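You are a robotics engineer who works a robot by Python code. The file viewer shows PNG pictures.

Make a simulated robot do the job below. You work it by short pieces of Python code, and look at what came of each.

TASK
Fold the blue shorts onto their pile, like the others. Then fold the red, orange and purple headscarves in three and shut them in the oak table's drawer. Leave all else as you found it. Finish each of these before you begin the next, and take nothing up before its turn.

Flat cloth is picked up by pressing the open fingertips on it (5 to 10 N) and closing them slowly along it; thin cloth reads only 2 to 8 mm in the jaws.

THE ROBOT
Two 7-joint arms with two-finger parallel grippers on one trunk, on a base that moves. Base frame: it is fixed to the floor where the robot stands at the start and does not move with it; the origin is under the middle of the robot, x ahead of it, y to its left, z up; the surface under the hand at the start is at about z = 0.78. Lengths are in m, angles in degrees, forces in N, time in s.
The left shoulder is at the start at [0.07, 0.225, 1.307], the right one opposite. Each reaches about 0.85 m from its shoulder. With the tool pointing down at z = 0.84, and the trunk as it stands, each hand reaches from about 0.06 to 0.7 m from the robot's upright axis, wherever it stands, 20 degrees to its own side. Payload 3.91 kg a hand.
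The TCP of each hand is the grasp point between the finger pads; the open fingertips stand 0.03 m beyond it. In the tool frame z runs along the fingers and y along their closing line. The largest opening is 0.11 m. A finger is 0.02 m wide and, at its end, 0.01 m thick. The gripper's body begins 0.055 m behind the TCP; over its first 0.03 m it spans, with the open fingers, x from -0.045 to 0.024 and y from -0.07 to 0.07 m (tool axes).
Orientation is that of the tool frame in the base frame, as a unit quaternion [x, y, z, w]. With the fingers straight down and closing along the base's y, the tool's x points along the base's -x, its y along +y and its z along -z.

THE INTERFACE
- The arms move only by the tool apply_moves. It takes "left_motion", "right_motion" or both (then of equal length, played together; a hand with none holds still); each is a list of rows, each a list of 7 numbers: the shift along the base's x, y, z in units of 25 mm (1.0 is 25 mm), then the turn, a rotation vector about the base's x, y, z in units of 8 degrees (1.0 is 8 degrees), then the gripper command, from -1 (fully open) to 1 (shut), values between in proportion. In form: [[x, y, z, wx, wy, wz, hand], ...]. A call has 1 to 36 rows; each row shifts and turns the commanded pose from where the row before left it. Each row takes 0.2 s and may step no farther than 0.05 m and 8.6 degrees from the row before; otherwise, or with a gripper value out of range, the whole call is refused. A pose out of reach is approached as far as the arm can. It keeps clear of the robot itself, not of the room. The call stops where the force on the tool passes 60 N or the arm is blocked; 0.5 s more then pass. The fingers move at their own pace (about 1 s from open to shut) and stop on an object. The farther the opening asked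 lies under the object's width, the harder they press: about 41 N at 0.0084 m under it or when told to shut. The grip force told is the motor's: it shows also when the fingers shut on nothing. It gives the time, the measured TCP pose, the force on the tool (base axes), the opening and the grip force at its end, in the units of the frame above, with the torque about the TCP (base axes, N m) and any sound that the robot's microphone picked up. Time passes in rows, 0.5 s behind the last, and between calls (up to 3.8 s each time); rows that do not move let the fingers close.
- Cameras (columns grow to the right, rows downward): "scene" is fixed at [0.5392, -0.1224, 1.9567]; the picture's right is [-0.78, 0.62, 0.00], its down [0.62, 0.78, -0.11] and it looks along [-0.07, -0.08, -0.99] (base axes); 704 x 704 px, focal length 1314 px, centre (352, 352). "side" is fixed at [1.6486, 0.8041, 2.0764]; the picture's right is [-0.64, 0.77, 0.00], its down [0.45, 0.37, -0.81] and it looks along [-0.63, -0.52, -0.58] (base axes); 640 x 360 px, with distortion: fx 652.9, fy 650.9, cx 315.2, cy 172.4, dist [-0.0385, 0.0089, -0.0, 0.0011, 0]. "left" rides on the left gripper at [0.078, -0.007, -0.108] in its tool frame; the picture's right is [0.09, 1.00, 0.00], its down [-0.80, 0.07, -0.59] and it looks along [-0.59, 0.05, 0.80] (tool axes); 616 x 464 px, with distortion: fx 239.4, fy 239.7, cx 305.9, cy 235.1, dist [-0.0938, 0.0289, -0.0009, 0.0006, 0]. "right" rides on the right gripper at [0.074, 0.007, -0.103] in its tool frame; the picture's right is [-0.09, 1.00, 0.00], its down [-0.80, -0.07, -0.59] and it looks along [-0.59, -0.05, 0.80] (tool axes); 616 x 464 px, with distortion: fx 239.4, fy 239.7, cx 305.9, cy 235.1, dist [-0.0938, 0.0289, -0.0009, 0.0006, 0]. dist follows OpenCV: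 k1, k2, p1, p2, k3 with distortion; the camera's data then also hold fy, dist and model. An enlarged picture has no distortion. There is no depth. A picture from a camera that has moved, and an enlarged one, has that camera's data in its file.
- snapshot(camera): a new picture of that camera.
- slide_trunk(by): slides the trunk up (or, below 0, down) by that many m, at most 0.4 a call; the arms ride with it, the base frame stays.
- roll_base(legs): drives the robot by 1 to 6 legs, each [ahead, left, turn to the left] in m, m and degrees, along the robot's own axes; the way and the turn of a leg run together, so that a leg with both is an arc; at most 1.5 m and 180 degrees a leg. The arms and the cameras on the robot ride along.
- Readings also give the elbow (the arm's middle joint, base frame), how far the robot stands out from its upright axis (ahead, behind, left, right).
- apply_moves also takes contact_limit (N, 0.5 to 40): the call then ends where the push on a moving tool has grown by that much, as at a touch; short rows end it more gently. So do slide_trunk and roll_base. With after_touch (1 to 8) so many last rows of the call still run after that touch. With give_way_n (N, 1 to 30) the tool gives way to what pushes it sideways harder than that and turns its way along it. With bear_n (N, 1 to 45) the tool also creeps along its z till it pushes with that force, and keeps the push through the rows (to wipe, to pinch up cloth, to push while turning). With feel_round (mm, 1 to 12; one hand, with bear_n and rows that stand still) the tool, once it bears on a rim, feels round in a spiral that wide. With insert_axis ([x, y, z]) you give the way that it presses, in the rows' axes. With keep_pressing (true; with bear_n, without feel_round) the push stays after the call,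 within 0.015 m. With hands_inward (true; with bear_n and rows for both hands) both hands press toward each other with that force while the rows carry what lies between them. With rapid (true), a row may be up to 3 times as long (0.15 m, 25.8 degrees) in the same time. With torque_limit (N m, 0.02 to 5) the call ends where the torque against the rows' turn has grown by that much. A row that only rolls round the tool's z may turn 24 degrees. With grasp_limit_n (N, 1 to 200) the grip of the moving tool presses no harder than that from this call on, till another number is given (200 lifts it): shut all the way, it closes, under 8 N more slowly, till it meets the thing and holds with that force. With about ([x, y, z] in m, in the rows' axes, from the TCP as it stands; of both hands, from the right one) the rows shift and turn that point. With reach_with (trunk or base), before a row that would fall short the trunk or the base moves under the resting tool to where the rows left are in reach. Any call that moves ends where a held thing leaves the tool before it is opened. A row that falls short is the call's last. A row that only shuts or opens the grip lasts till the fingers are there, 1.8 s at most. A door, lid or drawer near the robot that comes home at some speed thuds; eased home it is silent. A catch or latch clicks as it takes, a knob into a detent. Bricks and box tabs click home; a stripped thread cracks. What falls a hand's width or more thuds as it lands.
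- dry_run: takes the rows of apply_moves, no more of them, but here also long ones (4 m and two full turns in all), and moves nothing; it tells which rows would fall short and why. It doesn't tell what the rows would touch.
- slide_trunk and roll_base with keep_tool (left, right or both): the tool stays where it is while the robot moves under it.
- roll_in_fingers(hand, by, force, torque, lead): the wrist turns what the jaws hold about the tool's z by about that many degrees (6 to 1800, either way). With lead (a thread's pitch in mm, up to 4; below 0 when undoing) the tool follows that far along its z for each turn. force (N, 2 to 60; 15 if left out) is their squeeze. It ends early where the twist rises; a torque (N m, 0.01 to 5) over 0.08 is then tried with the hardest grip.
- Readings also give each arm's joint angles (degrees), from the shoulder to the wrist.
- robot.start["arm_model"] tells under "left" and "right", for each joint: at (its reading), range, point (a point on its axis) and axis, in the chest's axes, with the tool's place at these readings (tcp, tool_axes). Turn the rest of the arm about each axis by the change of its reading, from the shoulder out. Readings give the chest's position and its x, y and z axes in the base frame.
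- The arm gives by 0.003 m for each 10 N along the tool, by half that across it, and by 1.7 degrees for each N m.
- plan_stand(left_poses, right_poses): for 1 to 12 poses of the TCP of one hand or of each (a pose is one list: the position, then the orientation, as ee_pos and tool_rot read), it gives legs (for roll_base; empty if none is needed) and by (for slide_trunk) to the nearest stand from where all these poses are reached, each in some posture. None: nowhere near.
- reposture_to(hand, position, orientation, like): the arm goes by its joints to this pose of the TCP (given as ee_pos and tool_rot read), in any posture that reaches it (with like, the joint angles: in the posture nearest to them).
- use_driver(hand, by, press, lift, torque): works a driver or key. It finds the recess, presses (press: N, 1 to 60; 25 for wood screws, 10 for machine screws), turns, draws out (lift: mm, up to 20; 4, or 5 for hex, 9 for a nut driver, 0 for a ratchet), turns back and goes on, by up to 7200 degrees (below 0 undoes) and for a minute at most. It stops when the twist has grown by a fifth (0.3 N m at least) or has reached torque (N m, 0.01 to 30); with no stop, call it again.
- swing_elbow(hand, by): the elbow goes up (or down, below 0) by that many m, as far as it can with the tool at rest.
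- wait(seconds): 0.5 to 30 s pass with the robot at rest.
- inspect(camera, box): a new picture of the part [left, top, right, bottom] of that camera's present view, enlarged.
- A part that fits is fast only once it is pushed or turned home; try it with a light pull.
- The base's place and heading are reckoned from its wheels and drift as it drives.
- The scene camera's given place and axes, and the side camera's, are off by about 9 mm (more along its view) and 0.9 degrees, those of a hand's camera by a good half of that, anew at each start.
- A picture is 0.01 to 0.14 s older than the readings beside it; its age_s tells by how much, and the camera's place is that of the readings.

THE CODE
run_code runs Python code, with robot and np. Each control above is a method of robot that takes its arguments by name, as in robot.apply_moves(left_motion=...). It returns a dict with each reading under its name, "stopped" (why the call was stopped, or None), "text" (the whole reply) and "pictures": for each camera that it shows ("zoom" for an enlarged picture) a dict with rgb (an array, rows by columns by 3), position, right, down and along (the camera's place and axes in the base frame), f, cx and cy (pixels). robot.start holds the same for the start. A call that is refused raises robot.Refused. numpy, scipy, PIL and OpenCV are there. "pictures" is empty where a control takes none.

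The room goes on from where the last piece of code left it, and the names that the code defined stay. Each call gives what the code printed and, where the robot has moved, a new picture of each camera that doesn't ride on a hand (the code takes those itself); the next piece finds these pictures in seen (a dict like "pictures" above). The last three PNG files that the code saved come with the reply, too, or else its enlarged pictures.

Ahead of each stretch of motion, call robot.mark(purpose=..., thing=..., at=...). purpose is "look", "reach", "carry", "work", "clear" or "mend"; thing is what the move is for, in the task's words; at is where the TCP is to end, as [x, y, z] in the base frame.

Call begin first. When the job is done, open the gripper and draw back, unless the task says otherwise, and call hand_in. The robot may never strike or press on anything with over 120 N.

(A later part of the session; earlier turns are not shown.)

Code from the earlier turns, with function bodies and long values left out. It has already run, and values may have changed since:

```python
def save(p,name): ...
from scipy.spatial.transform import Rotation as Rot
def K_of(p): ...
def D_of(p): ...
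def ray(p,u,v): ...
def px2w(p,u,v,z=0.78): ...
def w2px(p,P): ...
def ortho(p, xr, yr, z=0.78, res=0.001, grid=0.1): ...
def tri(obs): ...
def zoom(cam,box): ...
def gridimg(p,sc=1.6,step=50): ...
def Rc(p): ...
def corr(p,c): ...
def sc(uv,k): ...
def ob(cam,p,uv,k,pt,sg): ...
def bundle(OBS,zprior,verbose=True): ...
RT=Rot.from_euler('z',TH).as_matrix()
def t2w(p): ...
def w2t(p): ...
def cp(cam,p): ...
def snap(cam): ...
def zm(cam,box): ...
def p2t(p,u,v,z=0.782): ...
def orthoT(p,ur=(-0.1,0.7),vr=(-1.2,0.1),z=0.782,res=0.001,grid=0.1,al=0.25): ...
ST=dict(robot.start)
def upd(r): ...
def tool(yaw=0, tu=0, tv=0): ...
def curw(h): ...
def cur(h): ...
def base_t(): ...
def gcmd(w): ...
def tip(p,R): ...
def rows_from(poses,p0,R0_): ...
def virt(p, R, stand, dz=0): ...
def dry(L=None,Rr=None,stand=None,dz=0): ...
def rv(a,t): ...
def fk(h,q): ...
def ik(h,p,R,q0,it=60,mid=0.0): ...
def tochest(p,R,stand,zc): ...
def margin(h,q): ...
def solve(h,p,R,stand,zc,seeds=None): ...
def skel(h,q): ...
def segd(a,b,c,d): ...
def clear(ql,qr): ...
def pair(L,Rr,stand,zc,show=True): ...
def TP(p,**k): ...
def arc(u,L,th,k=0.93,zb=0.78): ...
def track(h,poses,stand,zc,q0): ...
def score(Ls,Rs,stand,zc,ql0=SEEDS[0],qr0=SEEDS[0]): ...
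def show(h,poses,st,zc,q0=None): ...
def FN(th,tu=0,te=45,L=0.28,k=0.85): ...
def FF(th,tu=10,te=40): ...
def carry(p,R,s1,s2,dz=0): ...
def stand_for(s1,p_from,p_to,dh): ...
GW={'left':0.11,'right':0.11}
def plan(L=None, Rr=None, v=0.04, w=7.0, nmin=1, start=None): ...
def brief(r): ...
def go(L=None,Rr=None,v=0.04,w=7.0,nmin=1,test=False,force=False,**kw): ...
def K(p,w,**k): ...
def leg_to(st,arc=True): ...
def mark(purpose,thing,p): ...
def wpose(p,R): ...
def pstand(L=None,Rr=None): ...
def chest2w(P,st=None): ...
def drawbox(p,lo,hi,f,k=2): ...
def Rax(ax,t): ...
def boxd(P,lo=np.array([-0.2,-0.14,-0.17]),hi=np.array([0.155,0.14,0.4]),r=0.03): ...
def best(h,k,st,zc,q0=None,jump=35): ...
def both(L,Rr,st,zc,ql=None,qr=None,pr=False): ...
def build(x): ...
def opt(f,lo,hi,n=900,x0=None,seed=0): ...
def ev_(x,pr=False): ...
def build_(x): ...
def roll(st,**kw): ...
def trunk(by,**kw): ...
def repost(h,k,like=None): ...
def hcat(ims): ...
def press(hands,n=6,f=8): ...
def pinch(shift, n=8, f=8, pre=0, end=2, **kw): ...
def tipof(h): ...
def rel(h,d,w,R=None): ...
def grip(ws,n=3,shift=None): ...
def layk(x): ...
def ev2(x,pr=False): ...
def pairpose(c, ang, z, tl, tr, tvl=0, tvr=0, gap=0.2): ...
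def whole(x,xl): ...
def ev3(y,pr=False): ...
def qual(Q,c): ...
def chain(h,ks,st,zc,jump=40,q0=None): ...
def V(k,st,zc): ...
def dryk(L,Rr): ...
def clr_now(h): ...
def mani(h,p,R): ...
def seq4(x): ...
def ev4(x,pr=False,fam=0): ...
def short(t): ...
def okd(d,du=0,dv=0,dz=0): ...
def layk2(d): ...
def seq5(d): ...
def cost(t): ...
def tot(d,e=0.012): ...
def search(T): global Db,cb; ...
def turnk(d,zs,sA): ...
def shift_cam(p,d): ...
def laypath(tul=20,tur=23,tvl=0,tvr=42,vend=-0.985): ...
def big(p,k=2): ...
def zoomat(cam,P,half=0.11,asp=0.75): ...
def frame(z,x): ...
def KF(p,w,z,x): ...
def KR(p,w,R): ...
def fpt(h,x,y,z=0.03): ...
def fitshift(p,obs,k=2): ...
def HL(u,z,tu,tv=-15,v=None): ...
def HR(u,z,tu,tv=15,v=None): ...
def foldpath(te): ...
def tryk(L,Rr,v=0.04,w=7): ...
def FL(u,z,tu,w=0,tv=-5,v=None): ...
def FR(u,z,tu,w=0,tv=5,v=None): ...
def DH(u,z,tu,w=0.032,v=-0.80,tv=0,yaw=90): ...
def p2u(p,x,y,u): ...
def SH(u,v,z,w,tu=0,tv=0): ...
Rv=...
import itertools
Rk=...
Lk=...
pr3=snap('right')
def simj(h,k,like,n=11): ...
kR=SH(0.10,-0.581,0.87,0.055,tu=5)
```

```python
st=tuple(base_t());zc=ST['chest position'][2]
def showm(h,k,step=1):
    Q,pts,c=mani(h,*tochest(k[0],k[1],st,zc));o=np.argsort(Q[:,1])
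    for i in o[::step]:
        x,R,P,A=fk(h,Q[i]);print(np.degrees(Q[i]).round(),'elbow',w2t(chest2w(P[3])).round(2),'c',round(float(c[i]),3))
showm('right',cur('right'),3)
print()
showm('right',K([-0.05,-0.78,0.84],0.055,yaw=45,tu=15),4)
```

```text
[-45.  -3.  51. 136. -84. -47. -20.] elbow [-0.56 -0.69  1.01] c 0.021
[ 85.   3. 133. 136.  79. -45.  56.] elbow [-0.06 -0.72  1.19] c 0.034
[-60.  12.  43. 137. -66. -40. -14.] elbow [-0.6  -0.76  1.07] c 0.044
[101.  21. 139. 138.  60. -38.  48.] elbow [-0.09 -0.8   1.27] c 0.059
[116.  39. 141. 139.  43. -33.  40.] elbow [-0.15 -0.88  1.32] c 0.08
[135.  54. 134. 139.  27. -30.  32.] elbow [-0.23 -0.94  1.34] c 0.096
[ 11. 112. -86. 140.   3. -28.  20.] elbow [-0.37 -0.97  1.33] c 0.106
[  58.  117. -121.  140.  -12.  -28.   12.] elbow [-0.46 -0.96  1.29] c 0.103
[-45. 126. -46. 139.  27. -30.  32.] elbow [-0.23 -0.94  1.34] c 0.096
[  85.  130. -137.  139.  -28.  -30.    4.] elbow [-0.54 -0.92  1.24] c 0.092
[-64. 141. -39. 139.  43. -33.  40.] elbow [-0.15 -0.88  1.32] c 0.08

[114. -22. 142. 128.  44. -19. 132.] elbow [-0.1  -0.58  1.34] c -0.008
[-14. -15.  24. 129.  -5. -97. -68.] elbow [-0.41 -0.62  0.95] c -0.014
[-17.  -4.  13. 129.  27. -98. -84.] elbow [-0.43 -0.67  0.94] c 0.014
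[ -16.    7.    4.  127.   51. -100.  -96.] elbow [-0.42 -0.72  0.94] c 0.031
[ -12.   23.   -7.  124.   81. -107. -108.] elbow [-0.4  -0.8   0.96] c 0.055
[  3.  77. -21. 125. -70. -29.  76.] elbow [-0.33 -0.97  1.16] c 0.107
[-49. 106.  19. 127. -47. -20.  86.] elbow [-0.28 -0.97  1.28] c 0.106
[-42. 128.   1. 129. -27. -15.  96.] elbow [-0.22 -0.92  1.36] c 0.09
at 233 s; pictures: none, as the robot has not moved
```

```python
for tuA,zA,vA in itertools.product((25,38,50),(0.80,),(-0.82,-0.87)):
    Rk=[K([-0.13,vA,zA],0.055,yaw=60,tu=tuA),K([-0.04,-0.70,0.825],0.055,yaw=45,tu=tuA),K([0.05,-0.61,0.84],0.055,yaw=22,tu=tuA*0.6),SH(0.11,-0.581,0.85,0.055,tu=5)]
    t=tryk(None,Rk,v=0.04,w=7.5)
    out=plan(None,Rk,0.04,7.5)['right']
    t2=dryk(None,out+Rv) if 'every' in t else ''
    print(tuA,zA,vA,len(out),t[:150],'|',t2[:150])
```

```text
25 0.8 -0.82 15 every row is in reach | every row is in reach
25 0.8 -0.87 17 every row is in reach | every row is in reach
38 0.8 -0.82 17 every row is in reach | every row is in reach
38 0.8 -0.87 18 every row is in reach | every row is in reach
50 0.8 -0.82 20 every row is in reach | every row is in reach
50 0.8 -0.87 21 every row is in reach | every row is in reach
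at 233 s; pictures: scene, side
```

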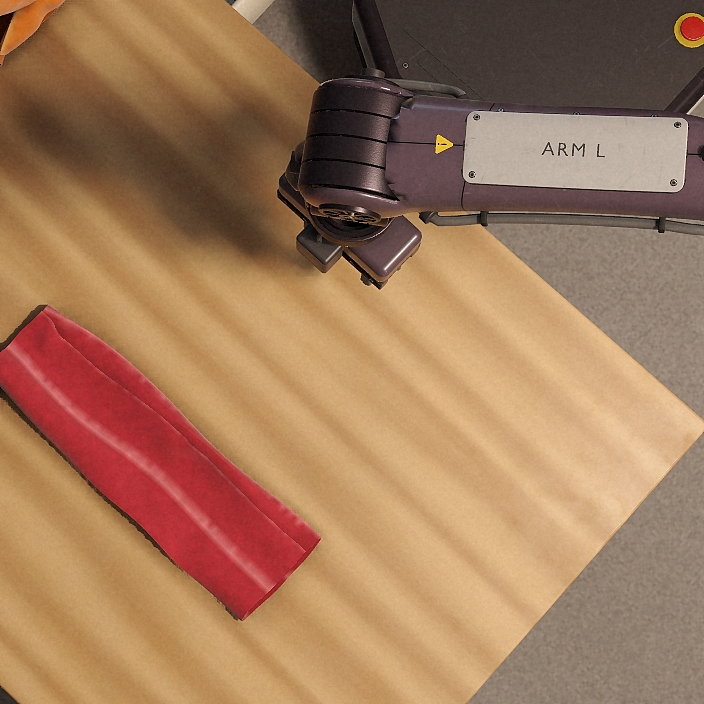

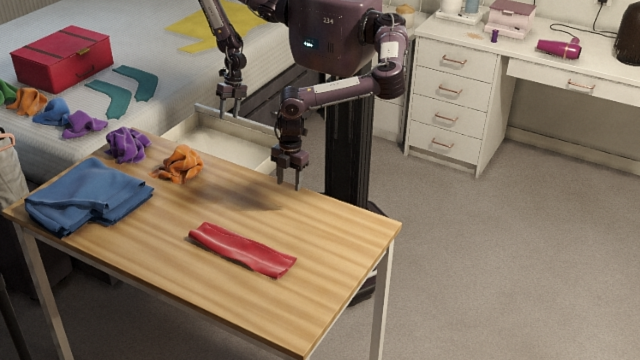

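```python
mark('reach','red headscarf',(0.35,-0.476,0.88))
Rk=[K([-0.13,-0.83,0.805],0.055,yaw=60,tu=36),K([-0.04,-0.70,0.835],0.055,yaw=45,tu=36),K([0.05,-0.61,0.848],0.055,yaw=22,tu=21),SH(0.10,-0.581,0.858,0.055,tu=5)]
r=go(None,Rk,v=0.04,w=7.5)
if r is not None and not r['stopped']:
    r=roll((-0.18,-0.355,0))
pl=snap('left');pr=snap('right')
save(np.concatenate([pl['rgb'],pr['rgb']],1),'a.png')
```

```text
t 238.2 stopped: None
  left tip [ 0.1002 -0.3363  0.8597] z [ 0.08  0.   -1.  ] y [0. 1. 0.] F [1.1, -0.5, 2.9] w 0.0551 gf 0.1 q [87.4, 28.5, -100.4, 86.1, -75.7, -5.8, 147.1]
  right tip [ 0.1004 -0.5806  0.8581] z [ 0.09  0.   -1.  ] y [-0.  1.  0.] F [-1.4, 0.0, 0.7] w 0.0536 gf 0.1 q [77.1, 29.4, -85.5, 84.3, -83.8, -15.1, 143.6]
  base [-0.429 -0.46   0.025] chest z 1.2306
   right joints allow a turn about the tool's z of : [30.0, -340.0]
t 241.1 stopped: None
  left tip [ 0.3462 -0.2305  0.8597] z [ 0.08  0.   -1.  ] y [0. 1. 0.] F [1.5, 0.2, 1.8] w 0.0551 gf 0.0 q [87.4, 28.5, -100.4, 86.1, -75.7, -5.8, 147.1]
  right tip [ 0.3458 -0.4752  0.8585] z [ 0.09  0.   -1.  ] y [-0.  1.  0.] F [2.1, 2.1, -2.5] w 0.0536 gf 0.0 q [77.1, 29.5, -85.4, 84.5, -83.9, -15.1, 143.6]
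  base [-0.188 -0.354  0.125] chest z 1.2306
at 241 s; pictures: scene, side, a.png
```

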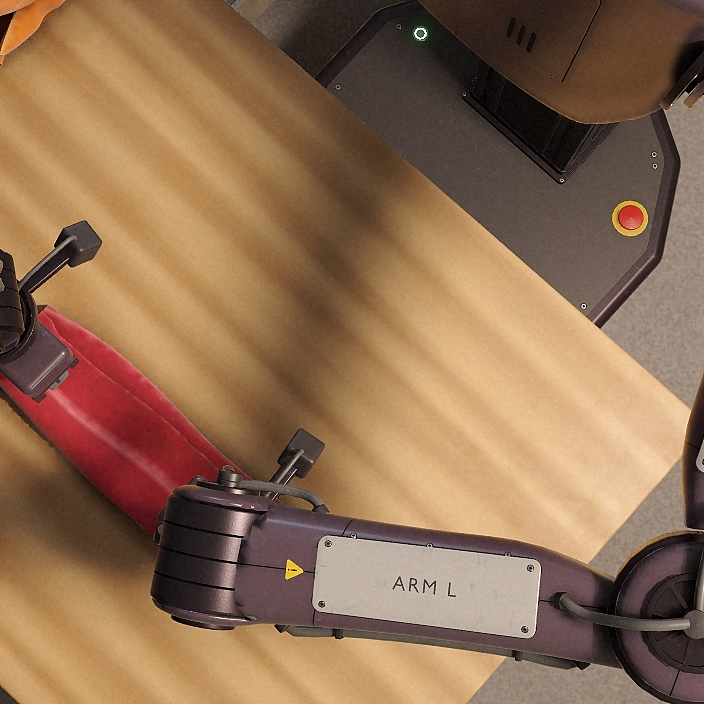

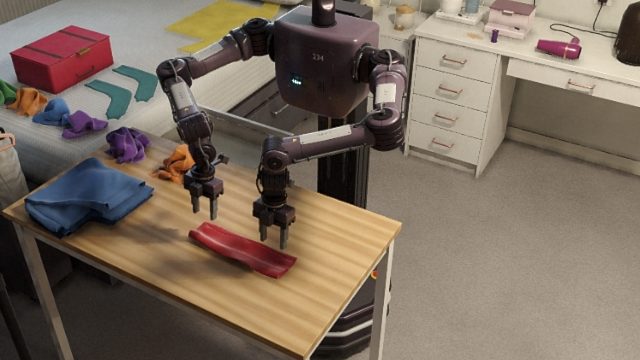

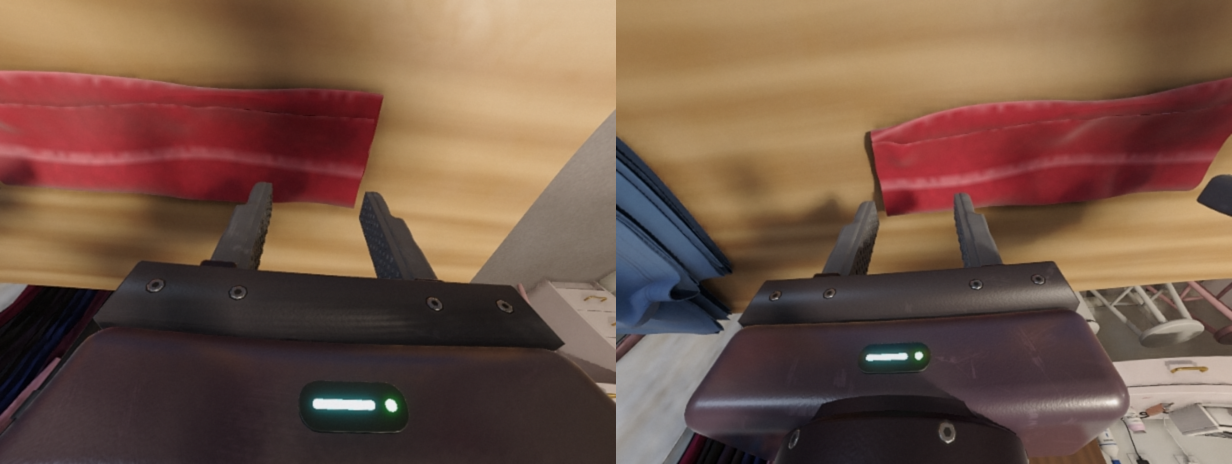

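```python
print('L end',p2t(pl,382,96,0.787).round(4),p2t(pl,354,207,0.789).round(4),'flap edge',p2t(pl,376,121,0.787).round(4))
print('R end',p2t(pr,871-616,133,0.79).round(4),p2t(pr,888-616,215,0.792).round(4),'flap edge',p2t(pr,905-616,143,0.792).round(4))
print('L end from right cam',p2t(pr,1195-616,189,0.789).round(4))
a=zm('left',[228,70,428,220]); b_=zm('right',[208,90,408,240])
save(np.concatenate([a['rgb'],b_['rgb']],1),'a.png')
```

```text
L end [ 0.2958 -0.1857  0.787 ] [ 0.3951 -0.1864  0.789 ] flap edge [ 0.314  -0.1856  0.787 ]
R end [ 0.3116 -0.5101  0.79  ] [ 0.3965 -0.5106  0.792 ] flap edge [ 0.3224 -0.4824  0.792 ]
L end from right cam [ 0.3957 -0.1808  0.789 ]
at 241 s; pictures: a.png
```

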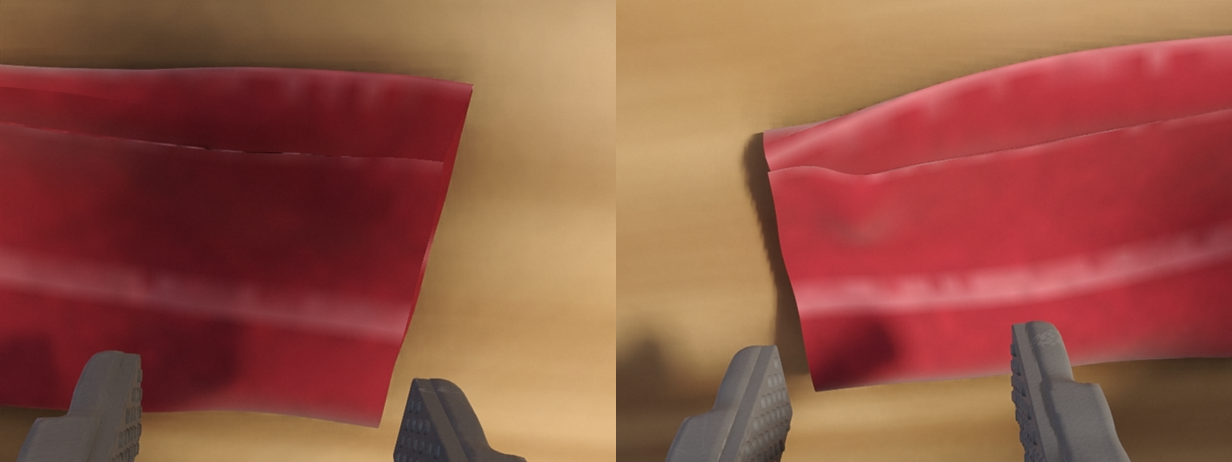

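```python
mark('reach','red headscarf',(0.35,-0.445,0.813))
r=go([SH(0.347,-0.229,0.80,0.055,tu=1),SH(0.347,-0.229,0.789,0.055)],[SH(0.351,-0.468,0.80,0.055,tu=1),SH(0.351,-0.467,0.789,0.055)],v=0.02)
if r is not None:
    r=pinch({'left':[0,-0.022,0],'right':[0,0.022,0]},n=9,pre=5,end=2,f=10)
a=zm('left',[158,90,458,315]); b_=zm('right',[158,90,458,315])
save(np.concatenate([a['rgb'],b_['rgb']],1),'a.png')
z1=zoomat('side',(0.35,-0.35,0.8),0.18);save(z1['rgb'],'b.png')
```

```text
t 243.0 stopped: None
  left tip [ 0.3473 -0.2298  0.7888] z [-0. -0. -1.] y [ 0.  1. -0.] F [1.1, 0.2, 1.7] w 0.0551 gf 0.1 q [80.7, 23.3, -103.5, 73.7, -70.8, -3.6, 140.4]
  right tip [ 0.3517 -0.467   0.7885] z [ 0.  0. -1.] y [-0.  1.  0.] F [1.4, 1.0, -1.2] w 0.0536 gf 0.1 q [76.8, 22.3, -96.9, 70.7, -74.5, -7.9, 138.3]
  base [-0.188 -0.354  0.125] chest z 1.2302
   left joints allow a turn about the tool's z of : [330.0, -40.0]
   right joints allow a turn about the tool's z of : [40.0, -330.0]
t 246.4 stopped: None
  left tip [ 0.348  -0.2522  0.7822] z [ 0.01 -0.   -1.  ] y [ 0.  1. -0.] F [2.0, 2.7, 9.6] w 0.0034 gf 40.5 q [79.4, 19.3, -103.2, 70.3, -70.7, -4.2, 141.2]
  right tip [ 0.3521 -0.4459  0.7822] z [ 0. -0. -1.] y [ 0.  1. -0.] F [0.4, -2.0, 9.9] w 0.0023 gf 41.0 q [75.8, 18.2, -96.7, 67.2, -74.4, -8.6, 139.2]
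  base [-0.188 -0.354  0.125] chest z 1.2303
   left_mean force : [1.7, 3.02, 9.82]
   right_mean force : [0.8, -2.17, 9.29]
   left joints allow a turn about the tool's z of : [340.0, -40.0]
   right joints allow a turn about the tool's z of : [40.0, -340.0]
at 246 s; pictures: scene, side, a.png, b.png
```

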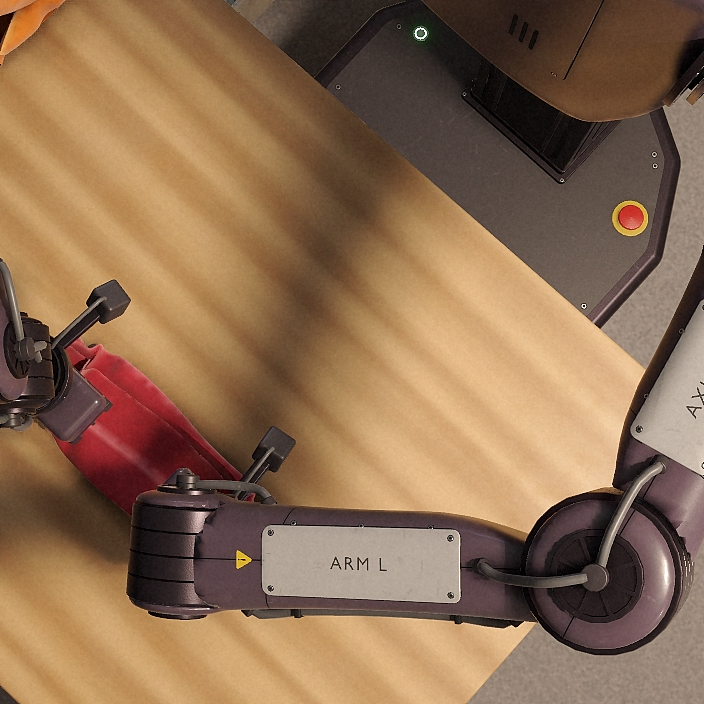

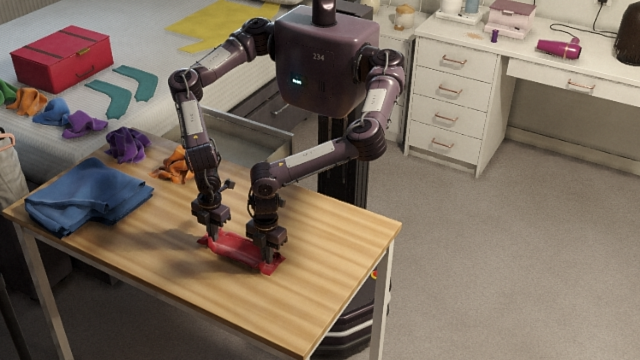

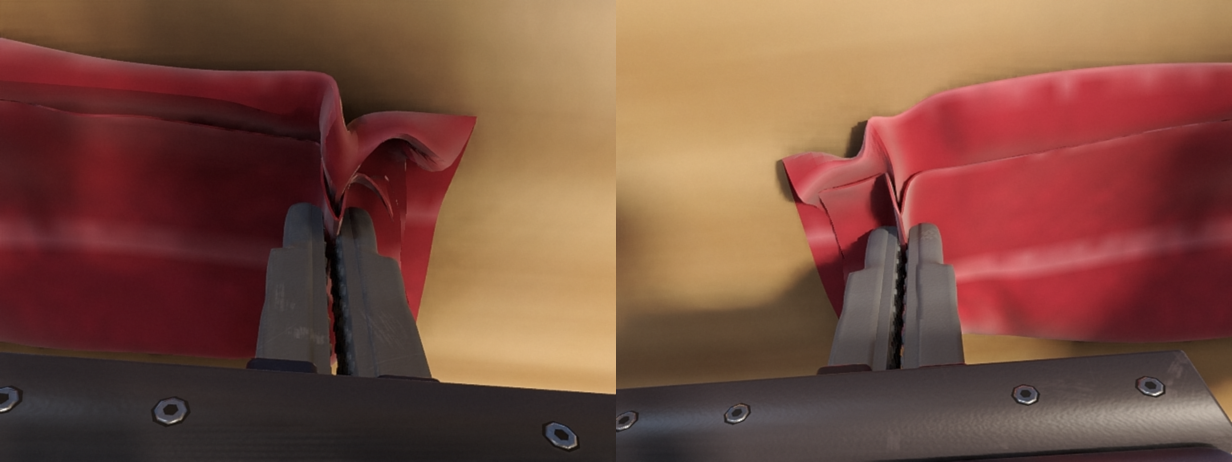

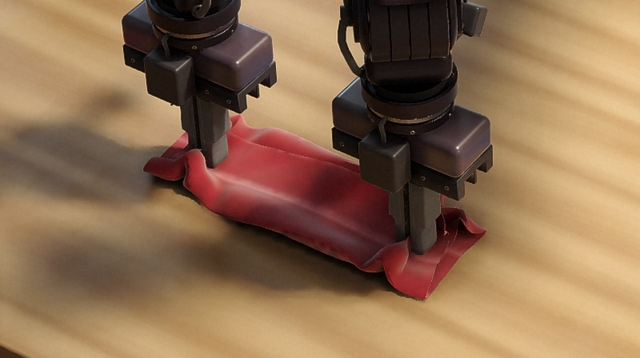

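```python
mark('carry','red headscarf',(-0.04,-0.908,0.70))
r=go([SH(0.346,-0.2522,0.815,0,tu=1),SH(0.31,-0.2522,0.875,0,tu=6)],[SH(0.349,-0.4459,0.815,0,tu=1),SH(0.31,-0.4459,0.875,0,tu=6)],v=0.02)
a=zm('left',[158,90,458,315]); b_=zm('right',[158,90,458,315])
save(np.concatenate([a['rgb'],b_['rgb']],1),'a.png')
z1=zoomat('side',(0.31,-0.35,0.86),0.18);save(z1['rgb'],'b.png')
```

```text
t 248.3 stopped: None
  left tip [ 0.3093 -0.2524  0.8713] z [ 0.1 -0.  -1. ] y [ 0.  1. -0.] F [1.4, 0.6, 2.3] w 0.0031 gf 41.3 q [89.2, 29.0, -101.5, 95.9, -75.9, -7.2, 156.3]
  right tip [ 0.309  -0.4457  0.8707] z [ 0.1  0.  -1. ] y [-0.  1.  0.] F [0.3, 2.4, -3.2] w 0.0023 gf 40.9 q [89.0, 28.0, -101.4, 95.6, -75.9, -7.4, 157.3]
  base [-0.188 -0.354  0.125] chest z 1.2337
   left joints allow a turn about the tool's z of : [350.0, -20.0]
   right joints allow a turn about the tool's z of : [10.0, -350.0]
at 248 s; pictures: scene, side, a.png, b.png
```

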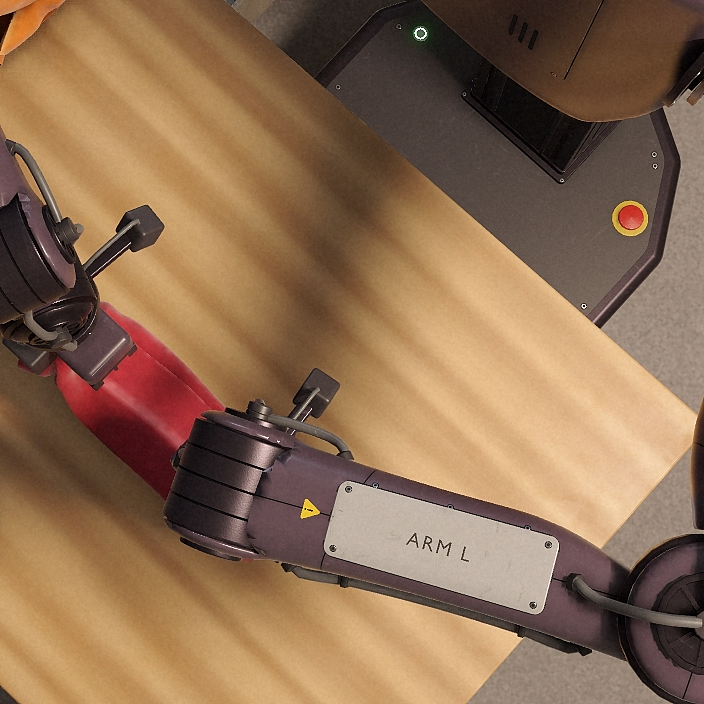

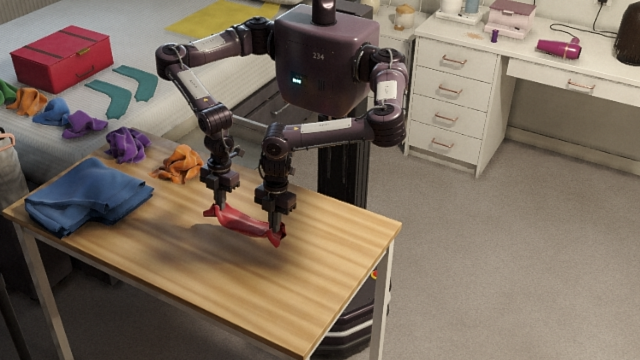

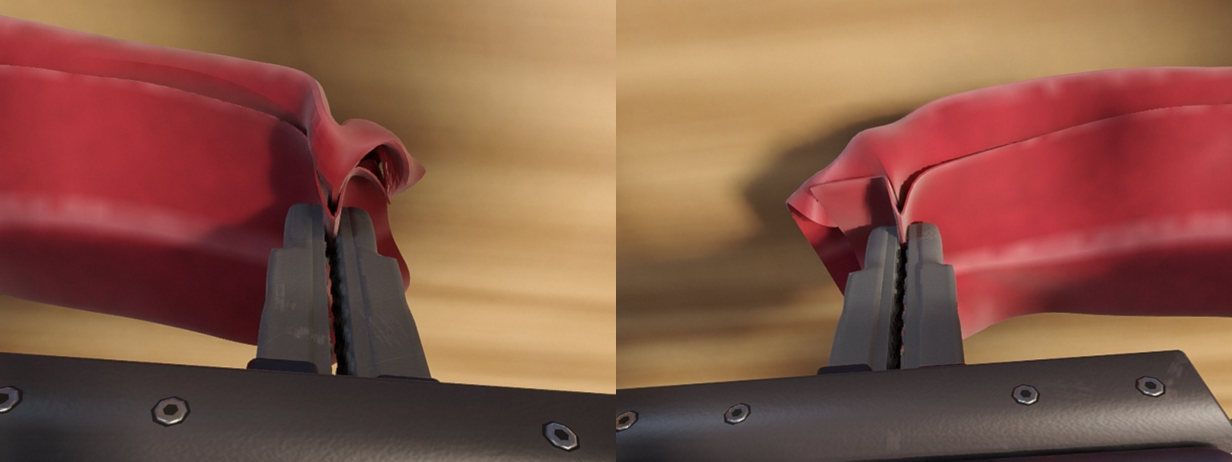

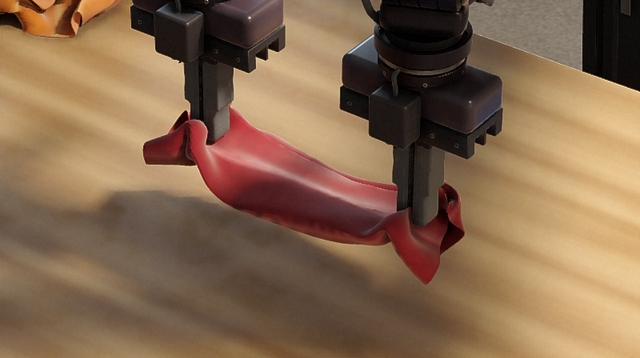

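```python
zc0=ST['chest position'][2]
hw=0.0968
def both_s(u,z,tu,vc=-0.81,w=0,dv=0): return SH(u,vc+hw+dv,z,w,tu=tu),SH(u,vc-hw-dv,z,w,tu=tu)
for ub in (-0.46,-0.5,-0.54,-0.58):
  for dz in (0,-0.08):
    st2=(ub,-0.81,0)
    ks=[both_s(-0.085,0.80,16),both_s(-0.08,0.73,25),both_s(-0.03,0.675,28),both_s(-0.12,0.74,25,dv=0.03)]
    print(ub,dz,tryk([V(k[0],st2,zc0+dz) for k in ks],[V(k[1],st2,zc0+dz) for k in ks])[:200])
```

```text
-0.46 0 every row is in reach
-0.46 -0.08 left hand would fall short: row 3, 4 (row 3: joint 5, 7 at its end (1 is at the shoulder); short by 0.013 m and 1.0 degrees; another posture of the arm reaches the last pose; with reach_with the robot
-0.5 0 every row is in reach
-0.5 -0.08 left hand would fall short: row 3 (row 3: joint 5, 7 at its end (1 is at the shoulder); short by 0.006 m and 1.0 degrees; another posture of the arm reaches the last pose; with reach_with the robot lo
-0.54 0 every row is in reach
-0.54 -0.08 every row is in reach
-0.58 0 every row is in reach
-0.58 -0.08 every row is in reach
at 248 s; pictures: scene, side
```

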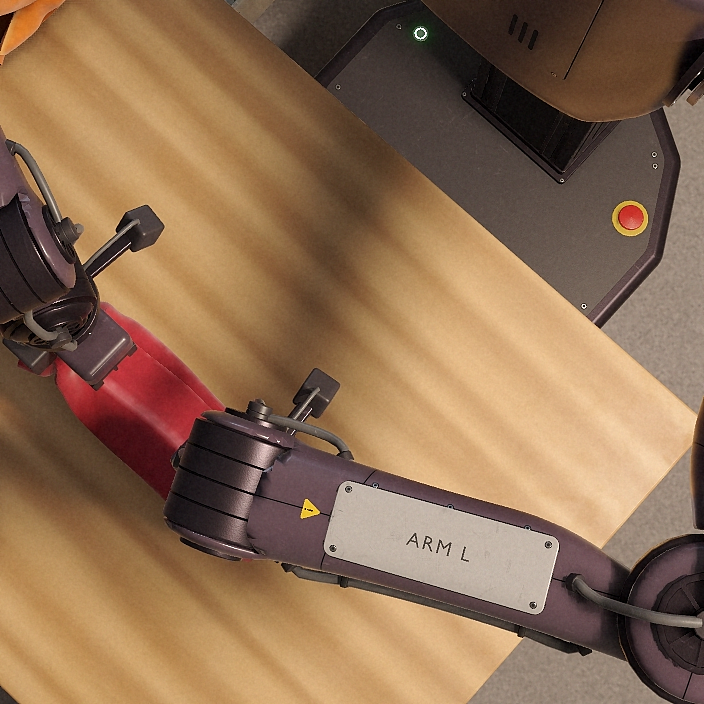

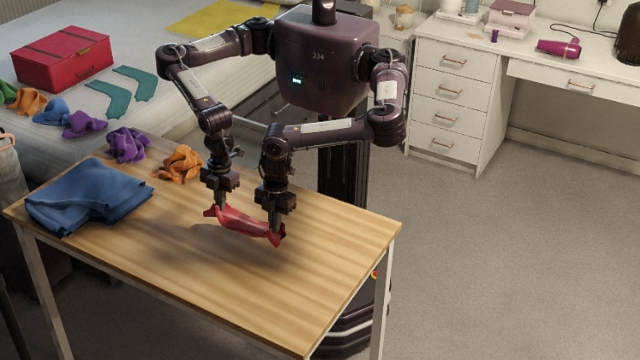

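```python
def rollp(pts,**kw):
    b=base_t();legs=[]
    for p in pts:
        A=Rot.from_euler('z',-b[2],degrees=True).as_matrix()[:2,:2];d=A@(np.array(p[:2])-b[:2]);th=p[2]-b[2]
        if abs(th)>1e-6:
            t=np.radians(th);M=np.array([[np.sin(t),-(1-np.cos(t))],[1-np.cos(t),np.sin(t)]])/t;d=np.linalg.solve(M,d)
        legs.append([float(d[0]),float(d[1]),float(th)]);b=np.array(p,float)
    r=upd(robot.roll_base(legs=legs,**kw));brief(r);return r
mark('carry','red headscarf',(-0.05,-0.907,0.70))
r=rollp([(-0.47,-0.46,0),(-0.53,-0.806,0)])
pl=snap('left');pr=snap('right')
save(np.concatenate([pl['rgb'],pr['rgb']],1),'a.png')
z1=zoomat('side',(-0.1,-0.8,0.78),0.33);save(z1['rgb'],'b.png')
```

```text
t 252.7 stopped: None
  left tip [-0.0328 -0.7069  0.8711] z [ 0.1 -0.  -1. ] y [0. 1. 0.] F [1.3, -0.7, 0.9] w 0.0031 gf 41.9 q [89.2, 29.1, -101.5, 95.9, -75.9, -7.2, 156.3]
  right tip [-0.0332 -0.9002  0.8707] z [ 0.1  0.  -1. ] y [-0.  1.  0.] F [0.9, 1.1, -1.5] w 0.0023 gf 40.7 q [89.0, 28.0, -101.3, 95.6, -75.9, -7.4, 157.2]
  base [-0.524 -0.804  0.025] chest z 1.2336
at 253 s; pictures: scene, side, a.png, b.png
```

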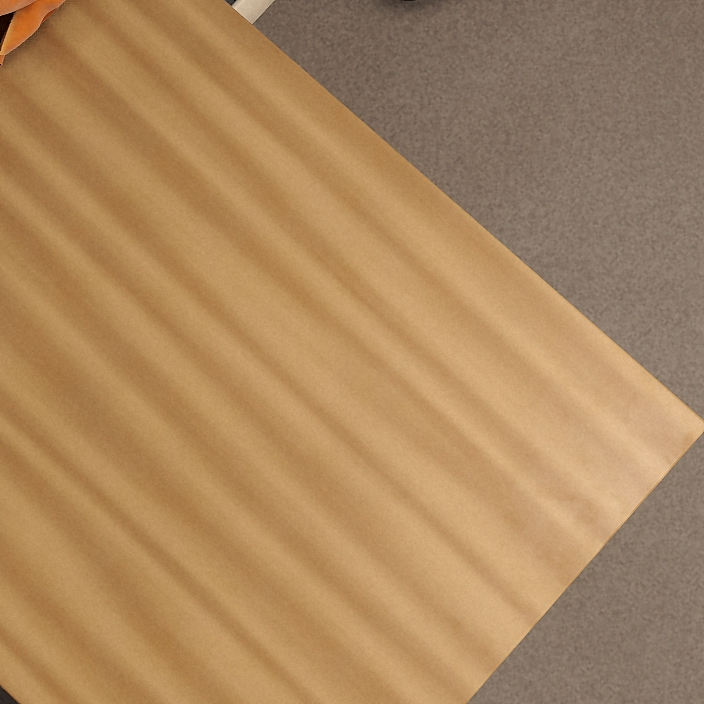

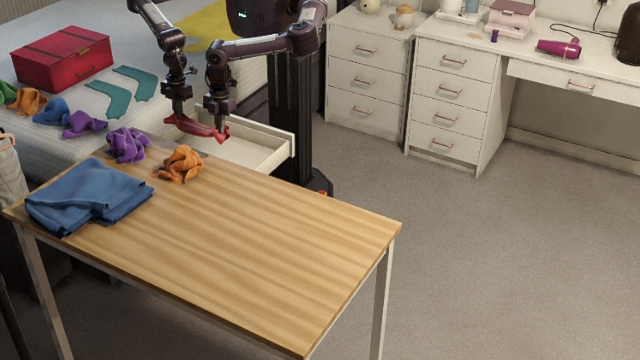

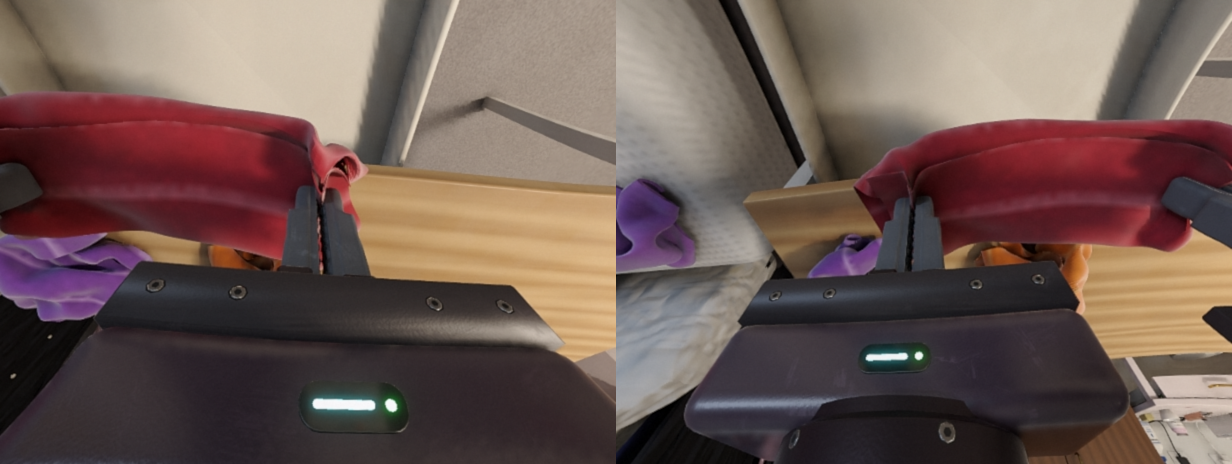

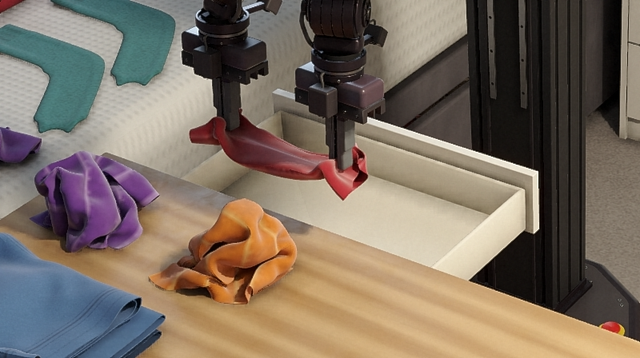

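```python
a=zm('left',[340,110,616,230]); b_=zm('right',[110,130,270,250])
save(a['rgb'],'a.png');save(b_['rgb'],'b.png')
print('edge',p2t(pl,380,174,0.78).round(4),p2t(pl,600,194,0.78).round(4),'low edge',p2t(pl,380,165,0.753).round(4))
print('edge R',p2t(pr,745-616,202,0.78).round(4),p2t(pr,850-616,189,0.78).round(4))
print('left wall top',p2t(pl,404,160,0.732).round(4),p2t(pl,455,5,0.732).round(4),'floor line',p2t(pl,382,160,0.665).round(4),p2t(pl,425,5,0.665).round(4))
print('right wall floor',p2t(pr,818-616,115,0.665).round(4),p2t(pr,770-616,10,0.665).round(4))
```

```text
edge [-0.0103 -0.64    0.78  ] [-0.0126 -0.3909  0.78  ] low edge [-0.0075 -0.6331  0.753 ]
edge R [-9.0000e-04 -1.1052e+00  7.8000e-01] [-0.0032 -0.9761  0.78  ]
left wall top [-0.0073 -0.5992  0.732 ] [-0.1432 -0.6027  0.732 ] floor line [ 0.0238 -0.601   0.665 ] [-0.1475 -0.6037  0.665 ]
right wall floor [-0.0565 -1.0316  0.665 ] [-0.1663 -1.0453  0.665 ]
at 253 s; pictures: a.png, b.png
```

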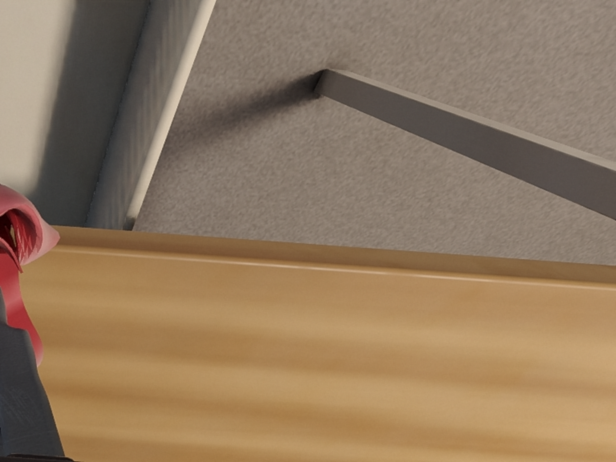

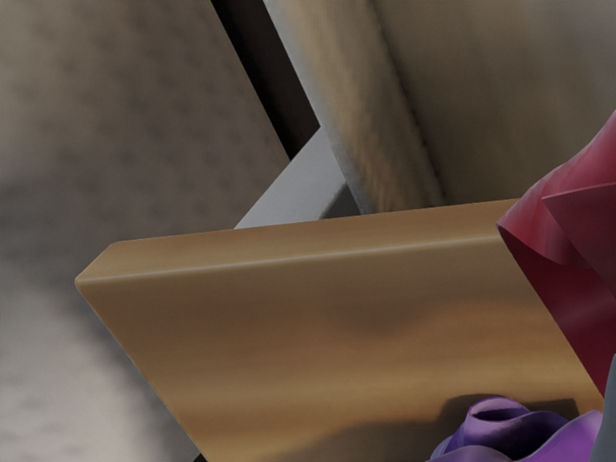

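```python
mark('carry','red headscarf',(-0.056,-0.915,0.705))
ks=[both_s(-0.07,0.835,9,vc=-0.801),both_s(-0.082,0.77,12,vc=-0.797),both_s(-0.075,0.712,13,vc=-0.797),both_s(-0.051,0.677,12,vc=-0.819)]
r=go([k[0] for k in ks],[k[1] for k in ks],v=0.02)
pl=snap('left');pr=snap('right')
a=zm('left',[158,90,458,315]); b_=zm('right',[158,90,458,315])
save(np.concatenate([a['rgb'],b_['rgb']],1),'a.png')
```

```text
t 255.9 stopped: None
  left tip [-0.0516 -0.7219  0.677 ] z [ 0.21  0.   -0.98] y [-0.  1.  0.] F [0.3, 0.8, 3.5] w 0.0031 gf 41.2 q [68.4, 21.6, -112.4, 81.0, -50.0, -25.6, 146.5]
  right tip [-0.0514 -0.9157  0.6765] z [ 0.21 -0.   -0.98] y [0. 1. 0.] F [0.1, 0.3, -0.9] w 0.0023 gf 41.0 q [70.1, 24.9, -115.2, 83.4, -47.4, -24.7, 145.9]
  base [-0.524 -0.804  0.025] chest z 1.2339
   left joints allow a turn about the tool's z of : [340.0, -190.0]
   right joints allow a turn about the tool's z of : [190.0, -340.0]
at 256 s; pictures: scene, side, a.png
```

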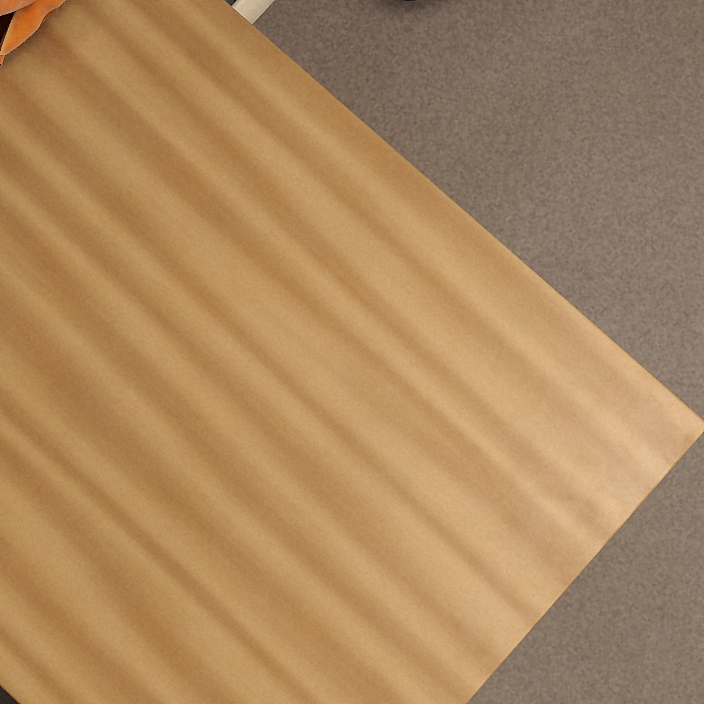

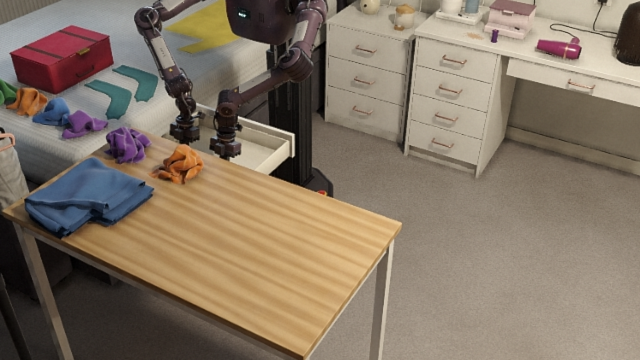

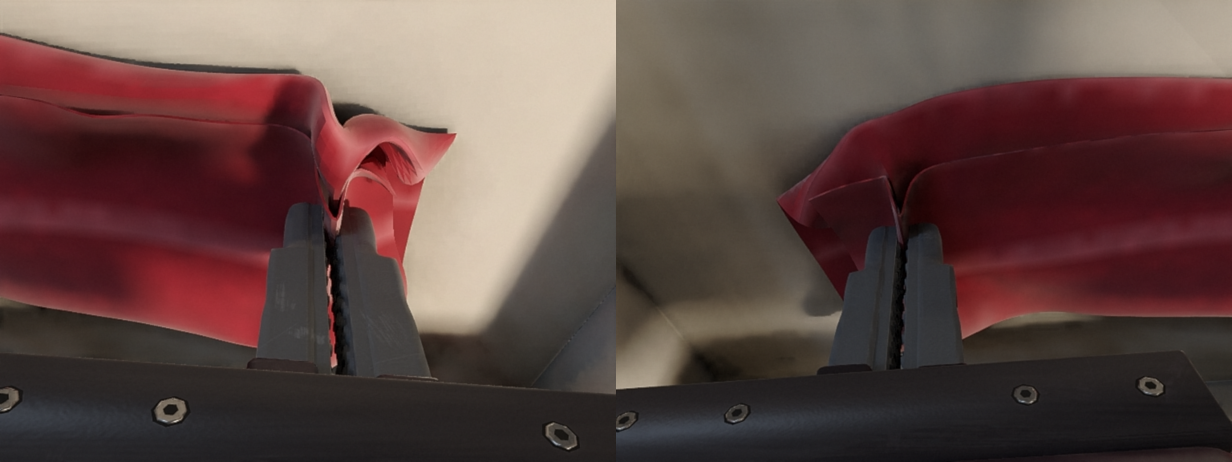

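```python
def unpinch(shift,w1=0.052,n=6,f=5,pre=4,end=2):
    mo={}
    for h,d in shift.items():
        dd=RT@np.array(d,float)/0.025/n
        mo[h+'_motion']=[[0,0,0,0,0,0,1.0]]*pre+[[float(dd[0]),float(dd[1]),float(dd[2]),0,0,0,gcmd(max(0.013,w1*(i+1)/n))] for i in range(n)]+[[0,0,0,0,0,0,gcmd(w1)]]*end
        GW[h]=w1
    r=upd(robot.apply_moves(**mo,bear_n=f));brief(r);return r
mark('work','red headscarf',(-0.056,-0.938,0.70))
r=unpinch({'left':[0,0.022,0],'right':[0,-0.022,0]},pre=5)
a=zm('left',[158,90,458,315]); b_=zm('right',[158,90,458,315])
save(np.concatenate([a['rgb'],b_['rgb']],1),'a.png')
```

```text
t 258.8 stopped: None
  left tip [-0.0512 -0.6999  0.6753] z [ 0.2   0.   -0.98] y [-0.  1.  0.] F [0.9, -2.8, 2.2] w 0.0515 gf 0.1 q [68.5, 25.0, -112.7, 82.4, -48.6, -25.1, 144.3]
  right tip [-0.0497 -0.9371  0.6705] z [ 0.21  0.   -0.98] y [0. 1. 0.] F [-0.8, 0.5, -1.1] w 0.0525 gf 0.1 q [69.6, 27.8, -115.4, 83.4, -45.5, -23.9, 142.8]
  base [-0.524 -0.804  0.025] chest z 1.2338
   left_mean force : [0.91, -2.77, 2.21]
   right_mean force : [0.03, 0.79, -0.54]
   left joints allow a turn about the tool's z of : [340.0, -190.0]
   right joints allow a turn about the tool's z of : [190.0, -330.0]
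at 259 s; pictures: scene, side, a.png
```

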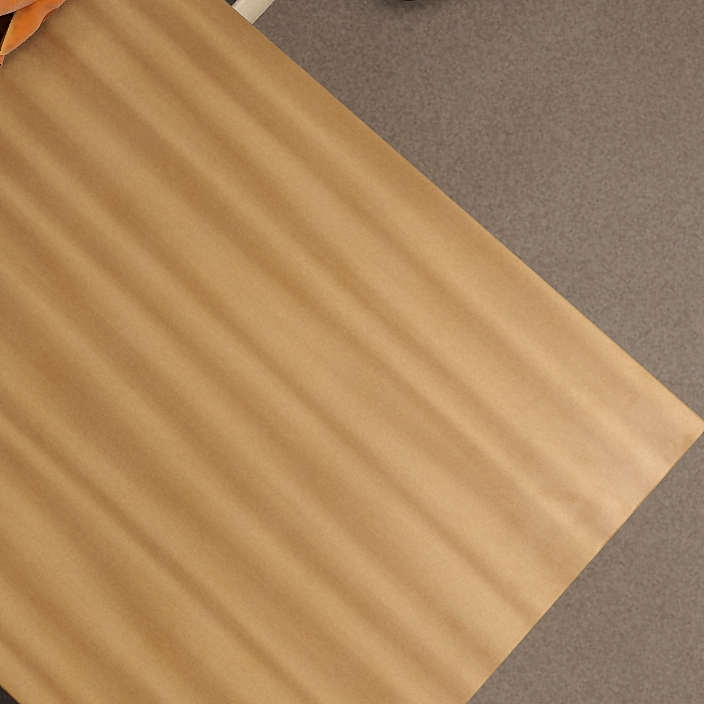

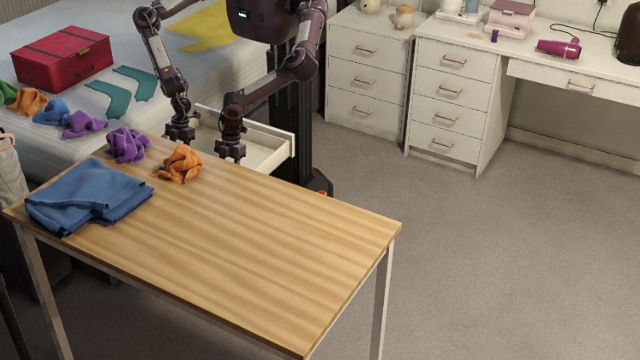

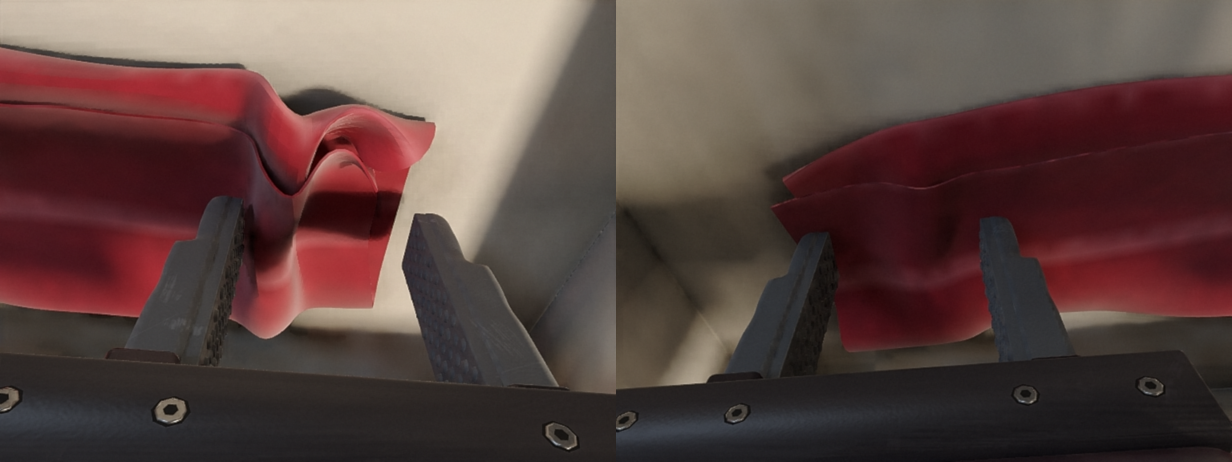

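```python
mark('work','red headscarf',(-0.056,-0.663,0.70))
tr=tipof('right')
L=[SH(-0.051,-0.693,0.6725,0.05,tu=12),SH(-0.051,-0.664,0.6715,0.042,tu=12),SH(-0.056,-0.660,0.695,0.042,tu=12),SH(-0.075,-0.67,0.74,0.042,tu=12)]
Rr=[SH(-0.051,-0.938,0.680,0.052,tu=12),SH(-0.058,-0.938,0.705,0.052,tu=12),SH(-0.066,-0.935,0.725,0.052,tu=12),SH(-0.078,-0.93,0.76,0.052,tu=12)]
r=go(L,Rr,v=0.012)
pl=snap('left');pr=snap('right')
save(np.concatenate([pl['rgb'],pr['rgb']],1),'a.png')
```

```text
t 261.7 stopped: None
  left tip [-0.0744 -0.6696  0.7396] z [ 0.21 -0.   -0.98] y [0. 1. 0.] F [1.2, -0.2, 1.3] w 0.0426 gf 0.0 q [74.7, 36.1, -110.7, 99.5, -55.5, -27.8, 148.8]
  right tip [-0.0777 -0.9303  0.7598] z [ 0.21  0.   -0.98] y [0. 1. 0.] F [2.2, -0.6, -1.4] w 0.0525 gf 0.0 q [77.5, 34.5, -110.5, 101.8, -59.2, -26.7, 153.9]
  base [-0.524 -0.804  0.025] chest z 1.2337
   left joints allow a turn about the tool's z of : [340.0, -30.0]
   right joints allow a turn about the tool's z of : [20.0, -340.0]
at 262 s; pictures: scene, side, a.png
```

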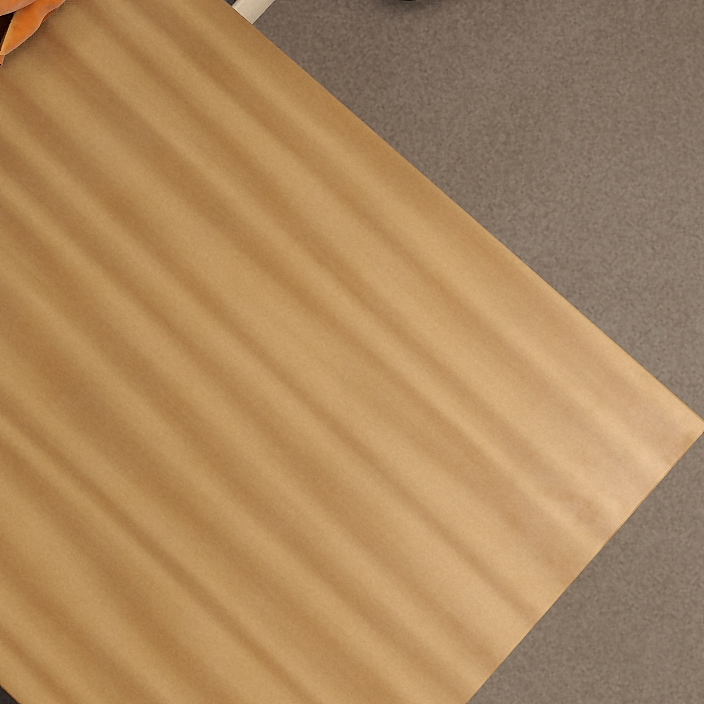

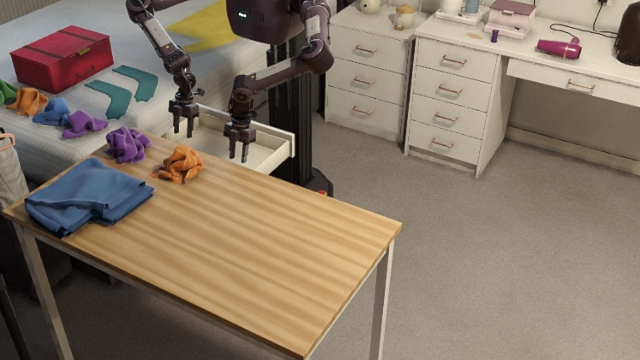

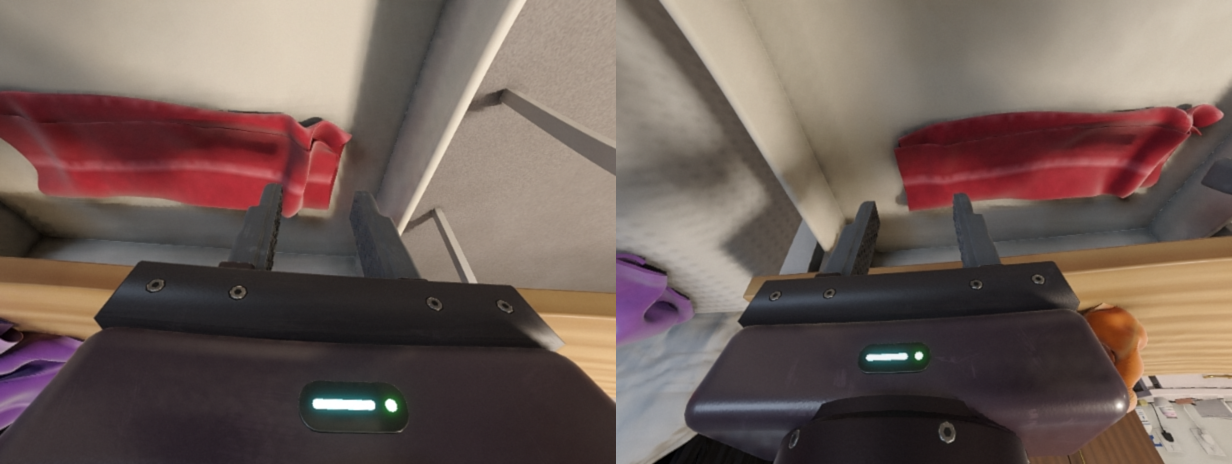

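```python
a=zm('left',[240,95,400,235]); b_=zm('right',[470,85,616,215])
save(a['rgb'],'a.png');save(b_['rgb'],'b.png')
print('L end',p2t(pl,351,135,0.668).round(4),p2t(pl,330,208,0.668).round(4),'R end',p2t(pr,897-616,148,0.672).round(4),p2t(pr,909-616,210,0.672).round(4))
```

```text
L end [-0.0855 -0.6433  0.668 ] [-0.006 -0.648  0.668] R end [-0.079  -0.9474  0.672 ] [ 0.0014 -0.9465  0.672 ]
at 262 s; pictures: a.png, b.png
```

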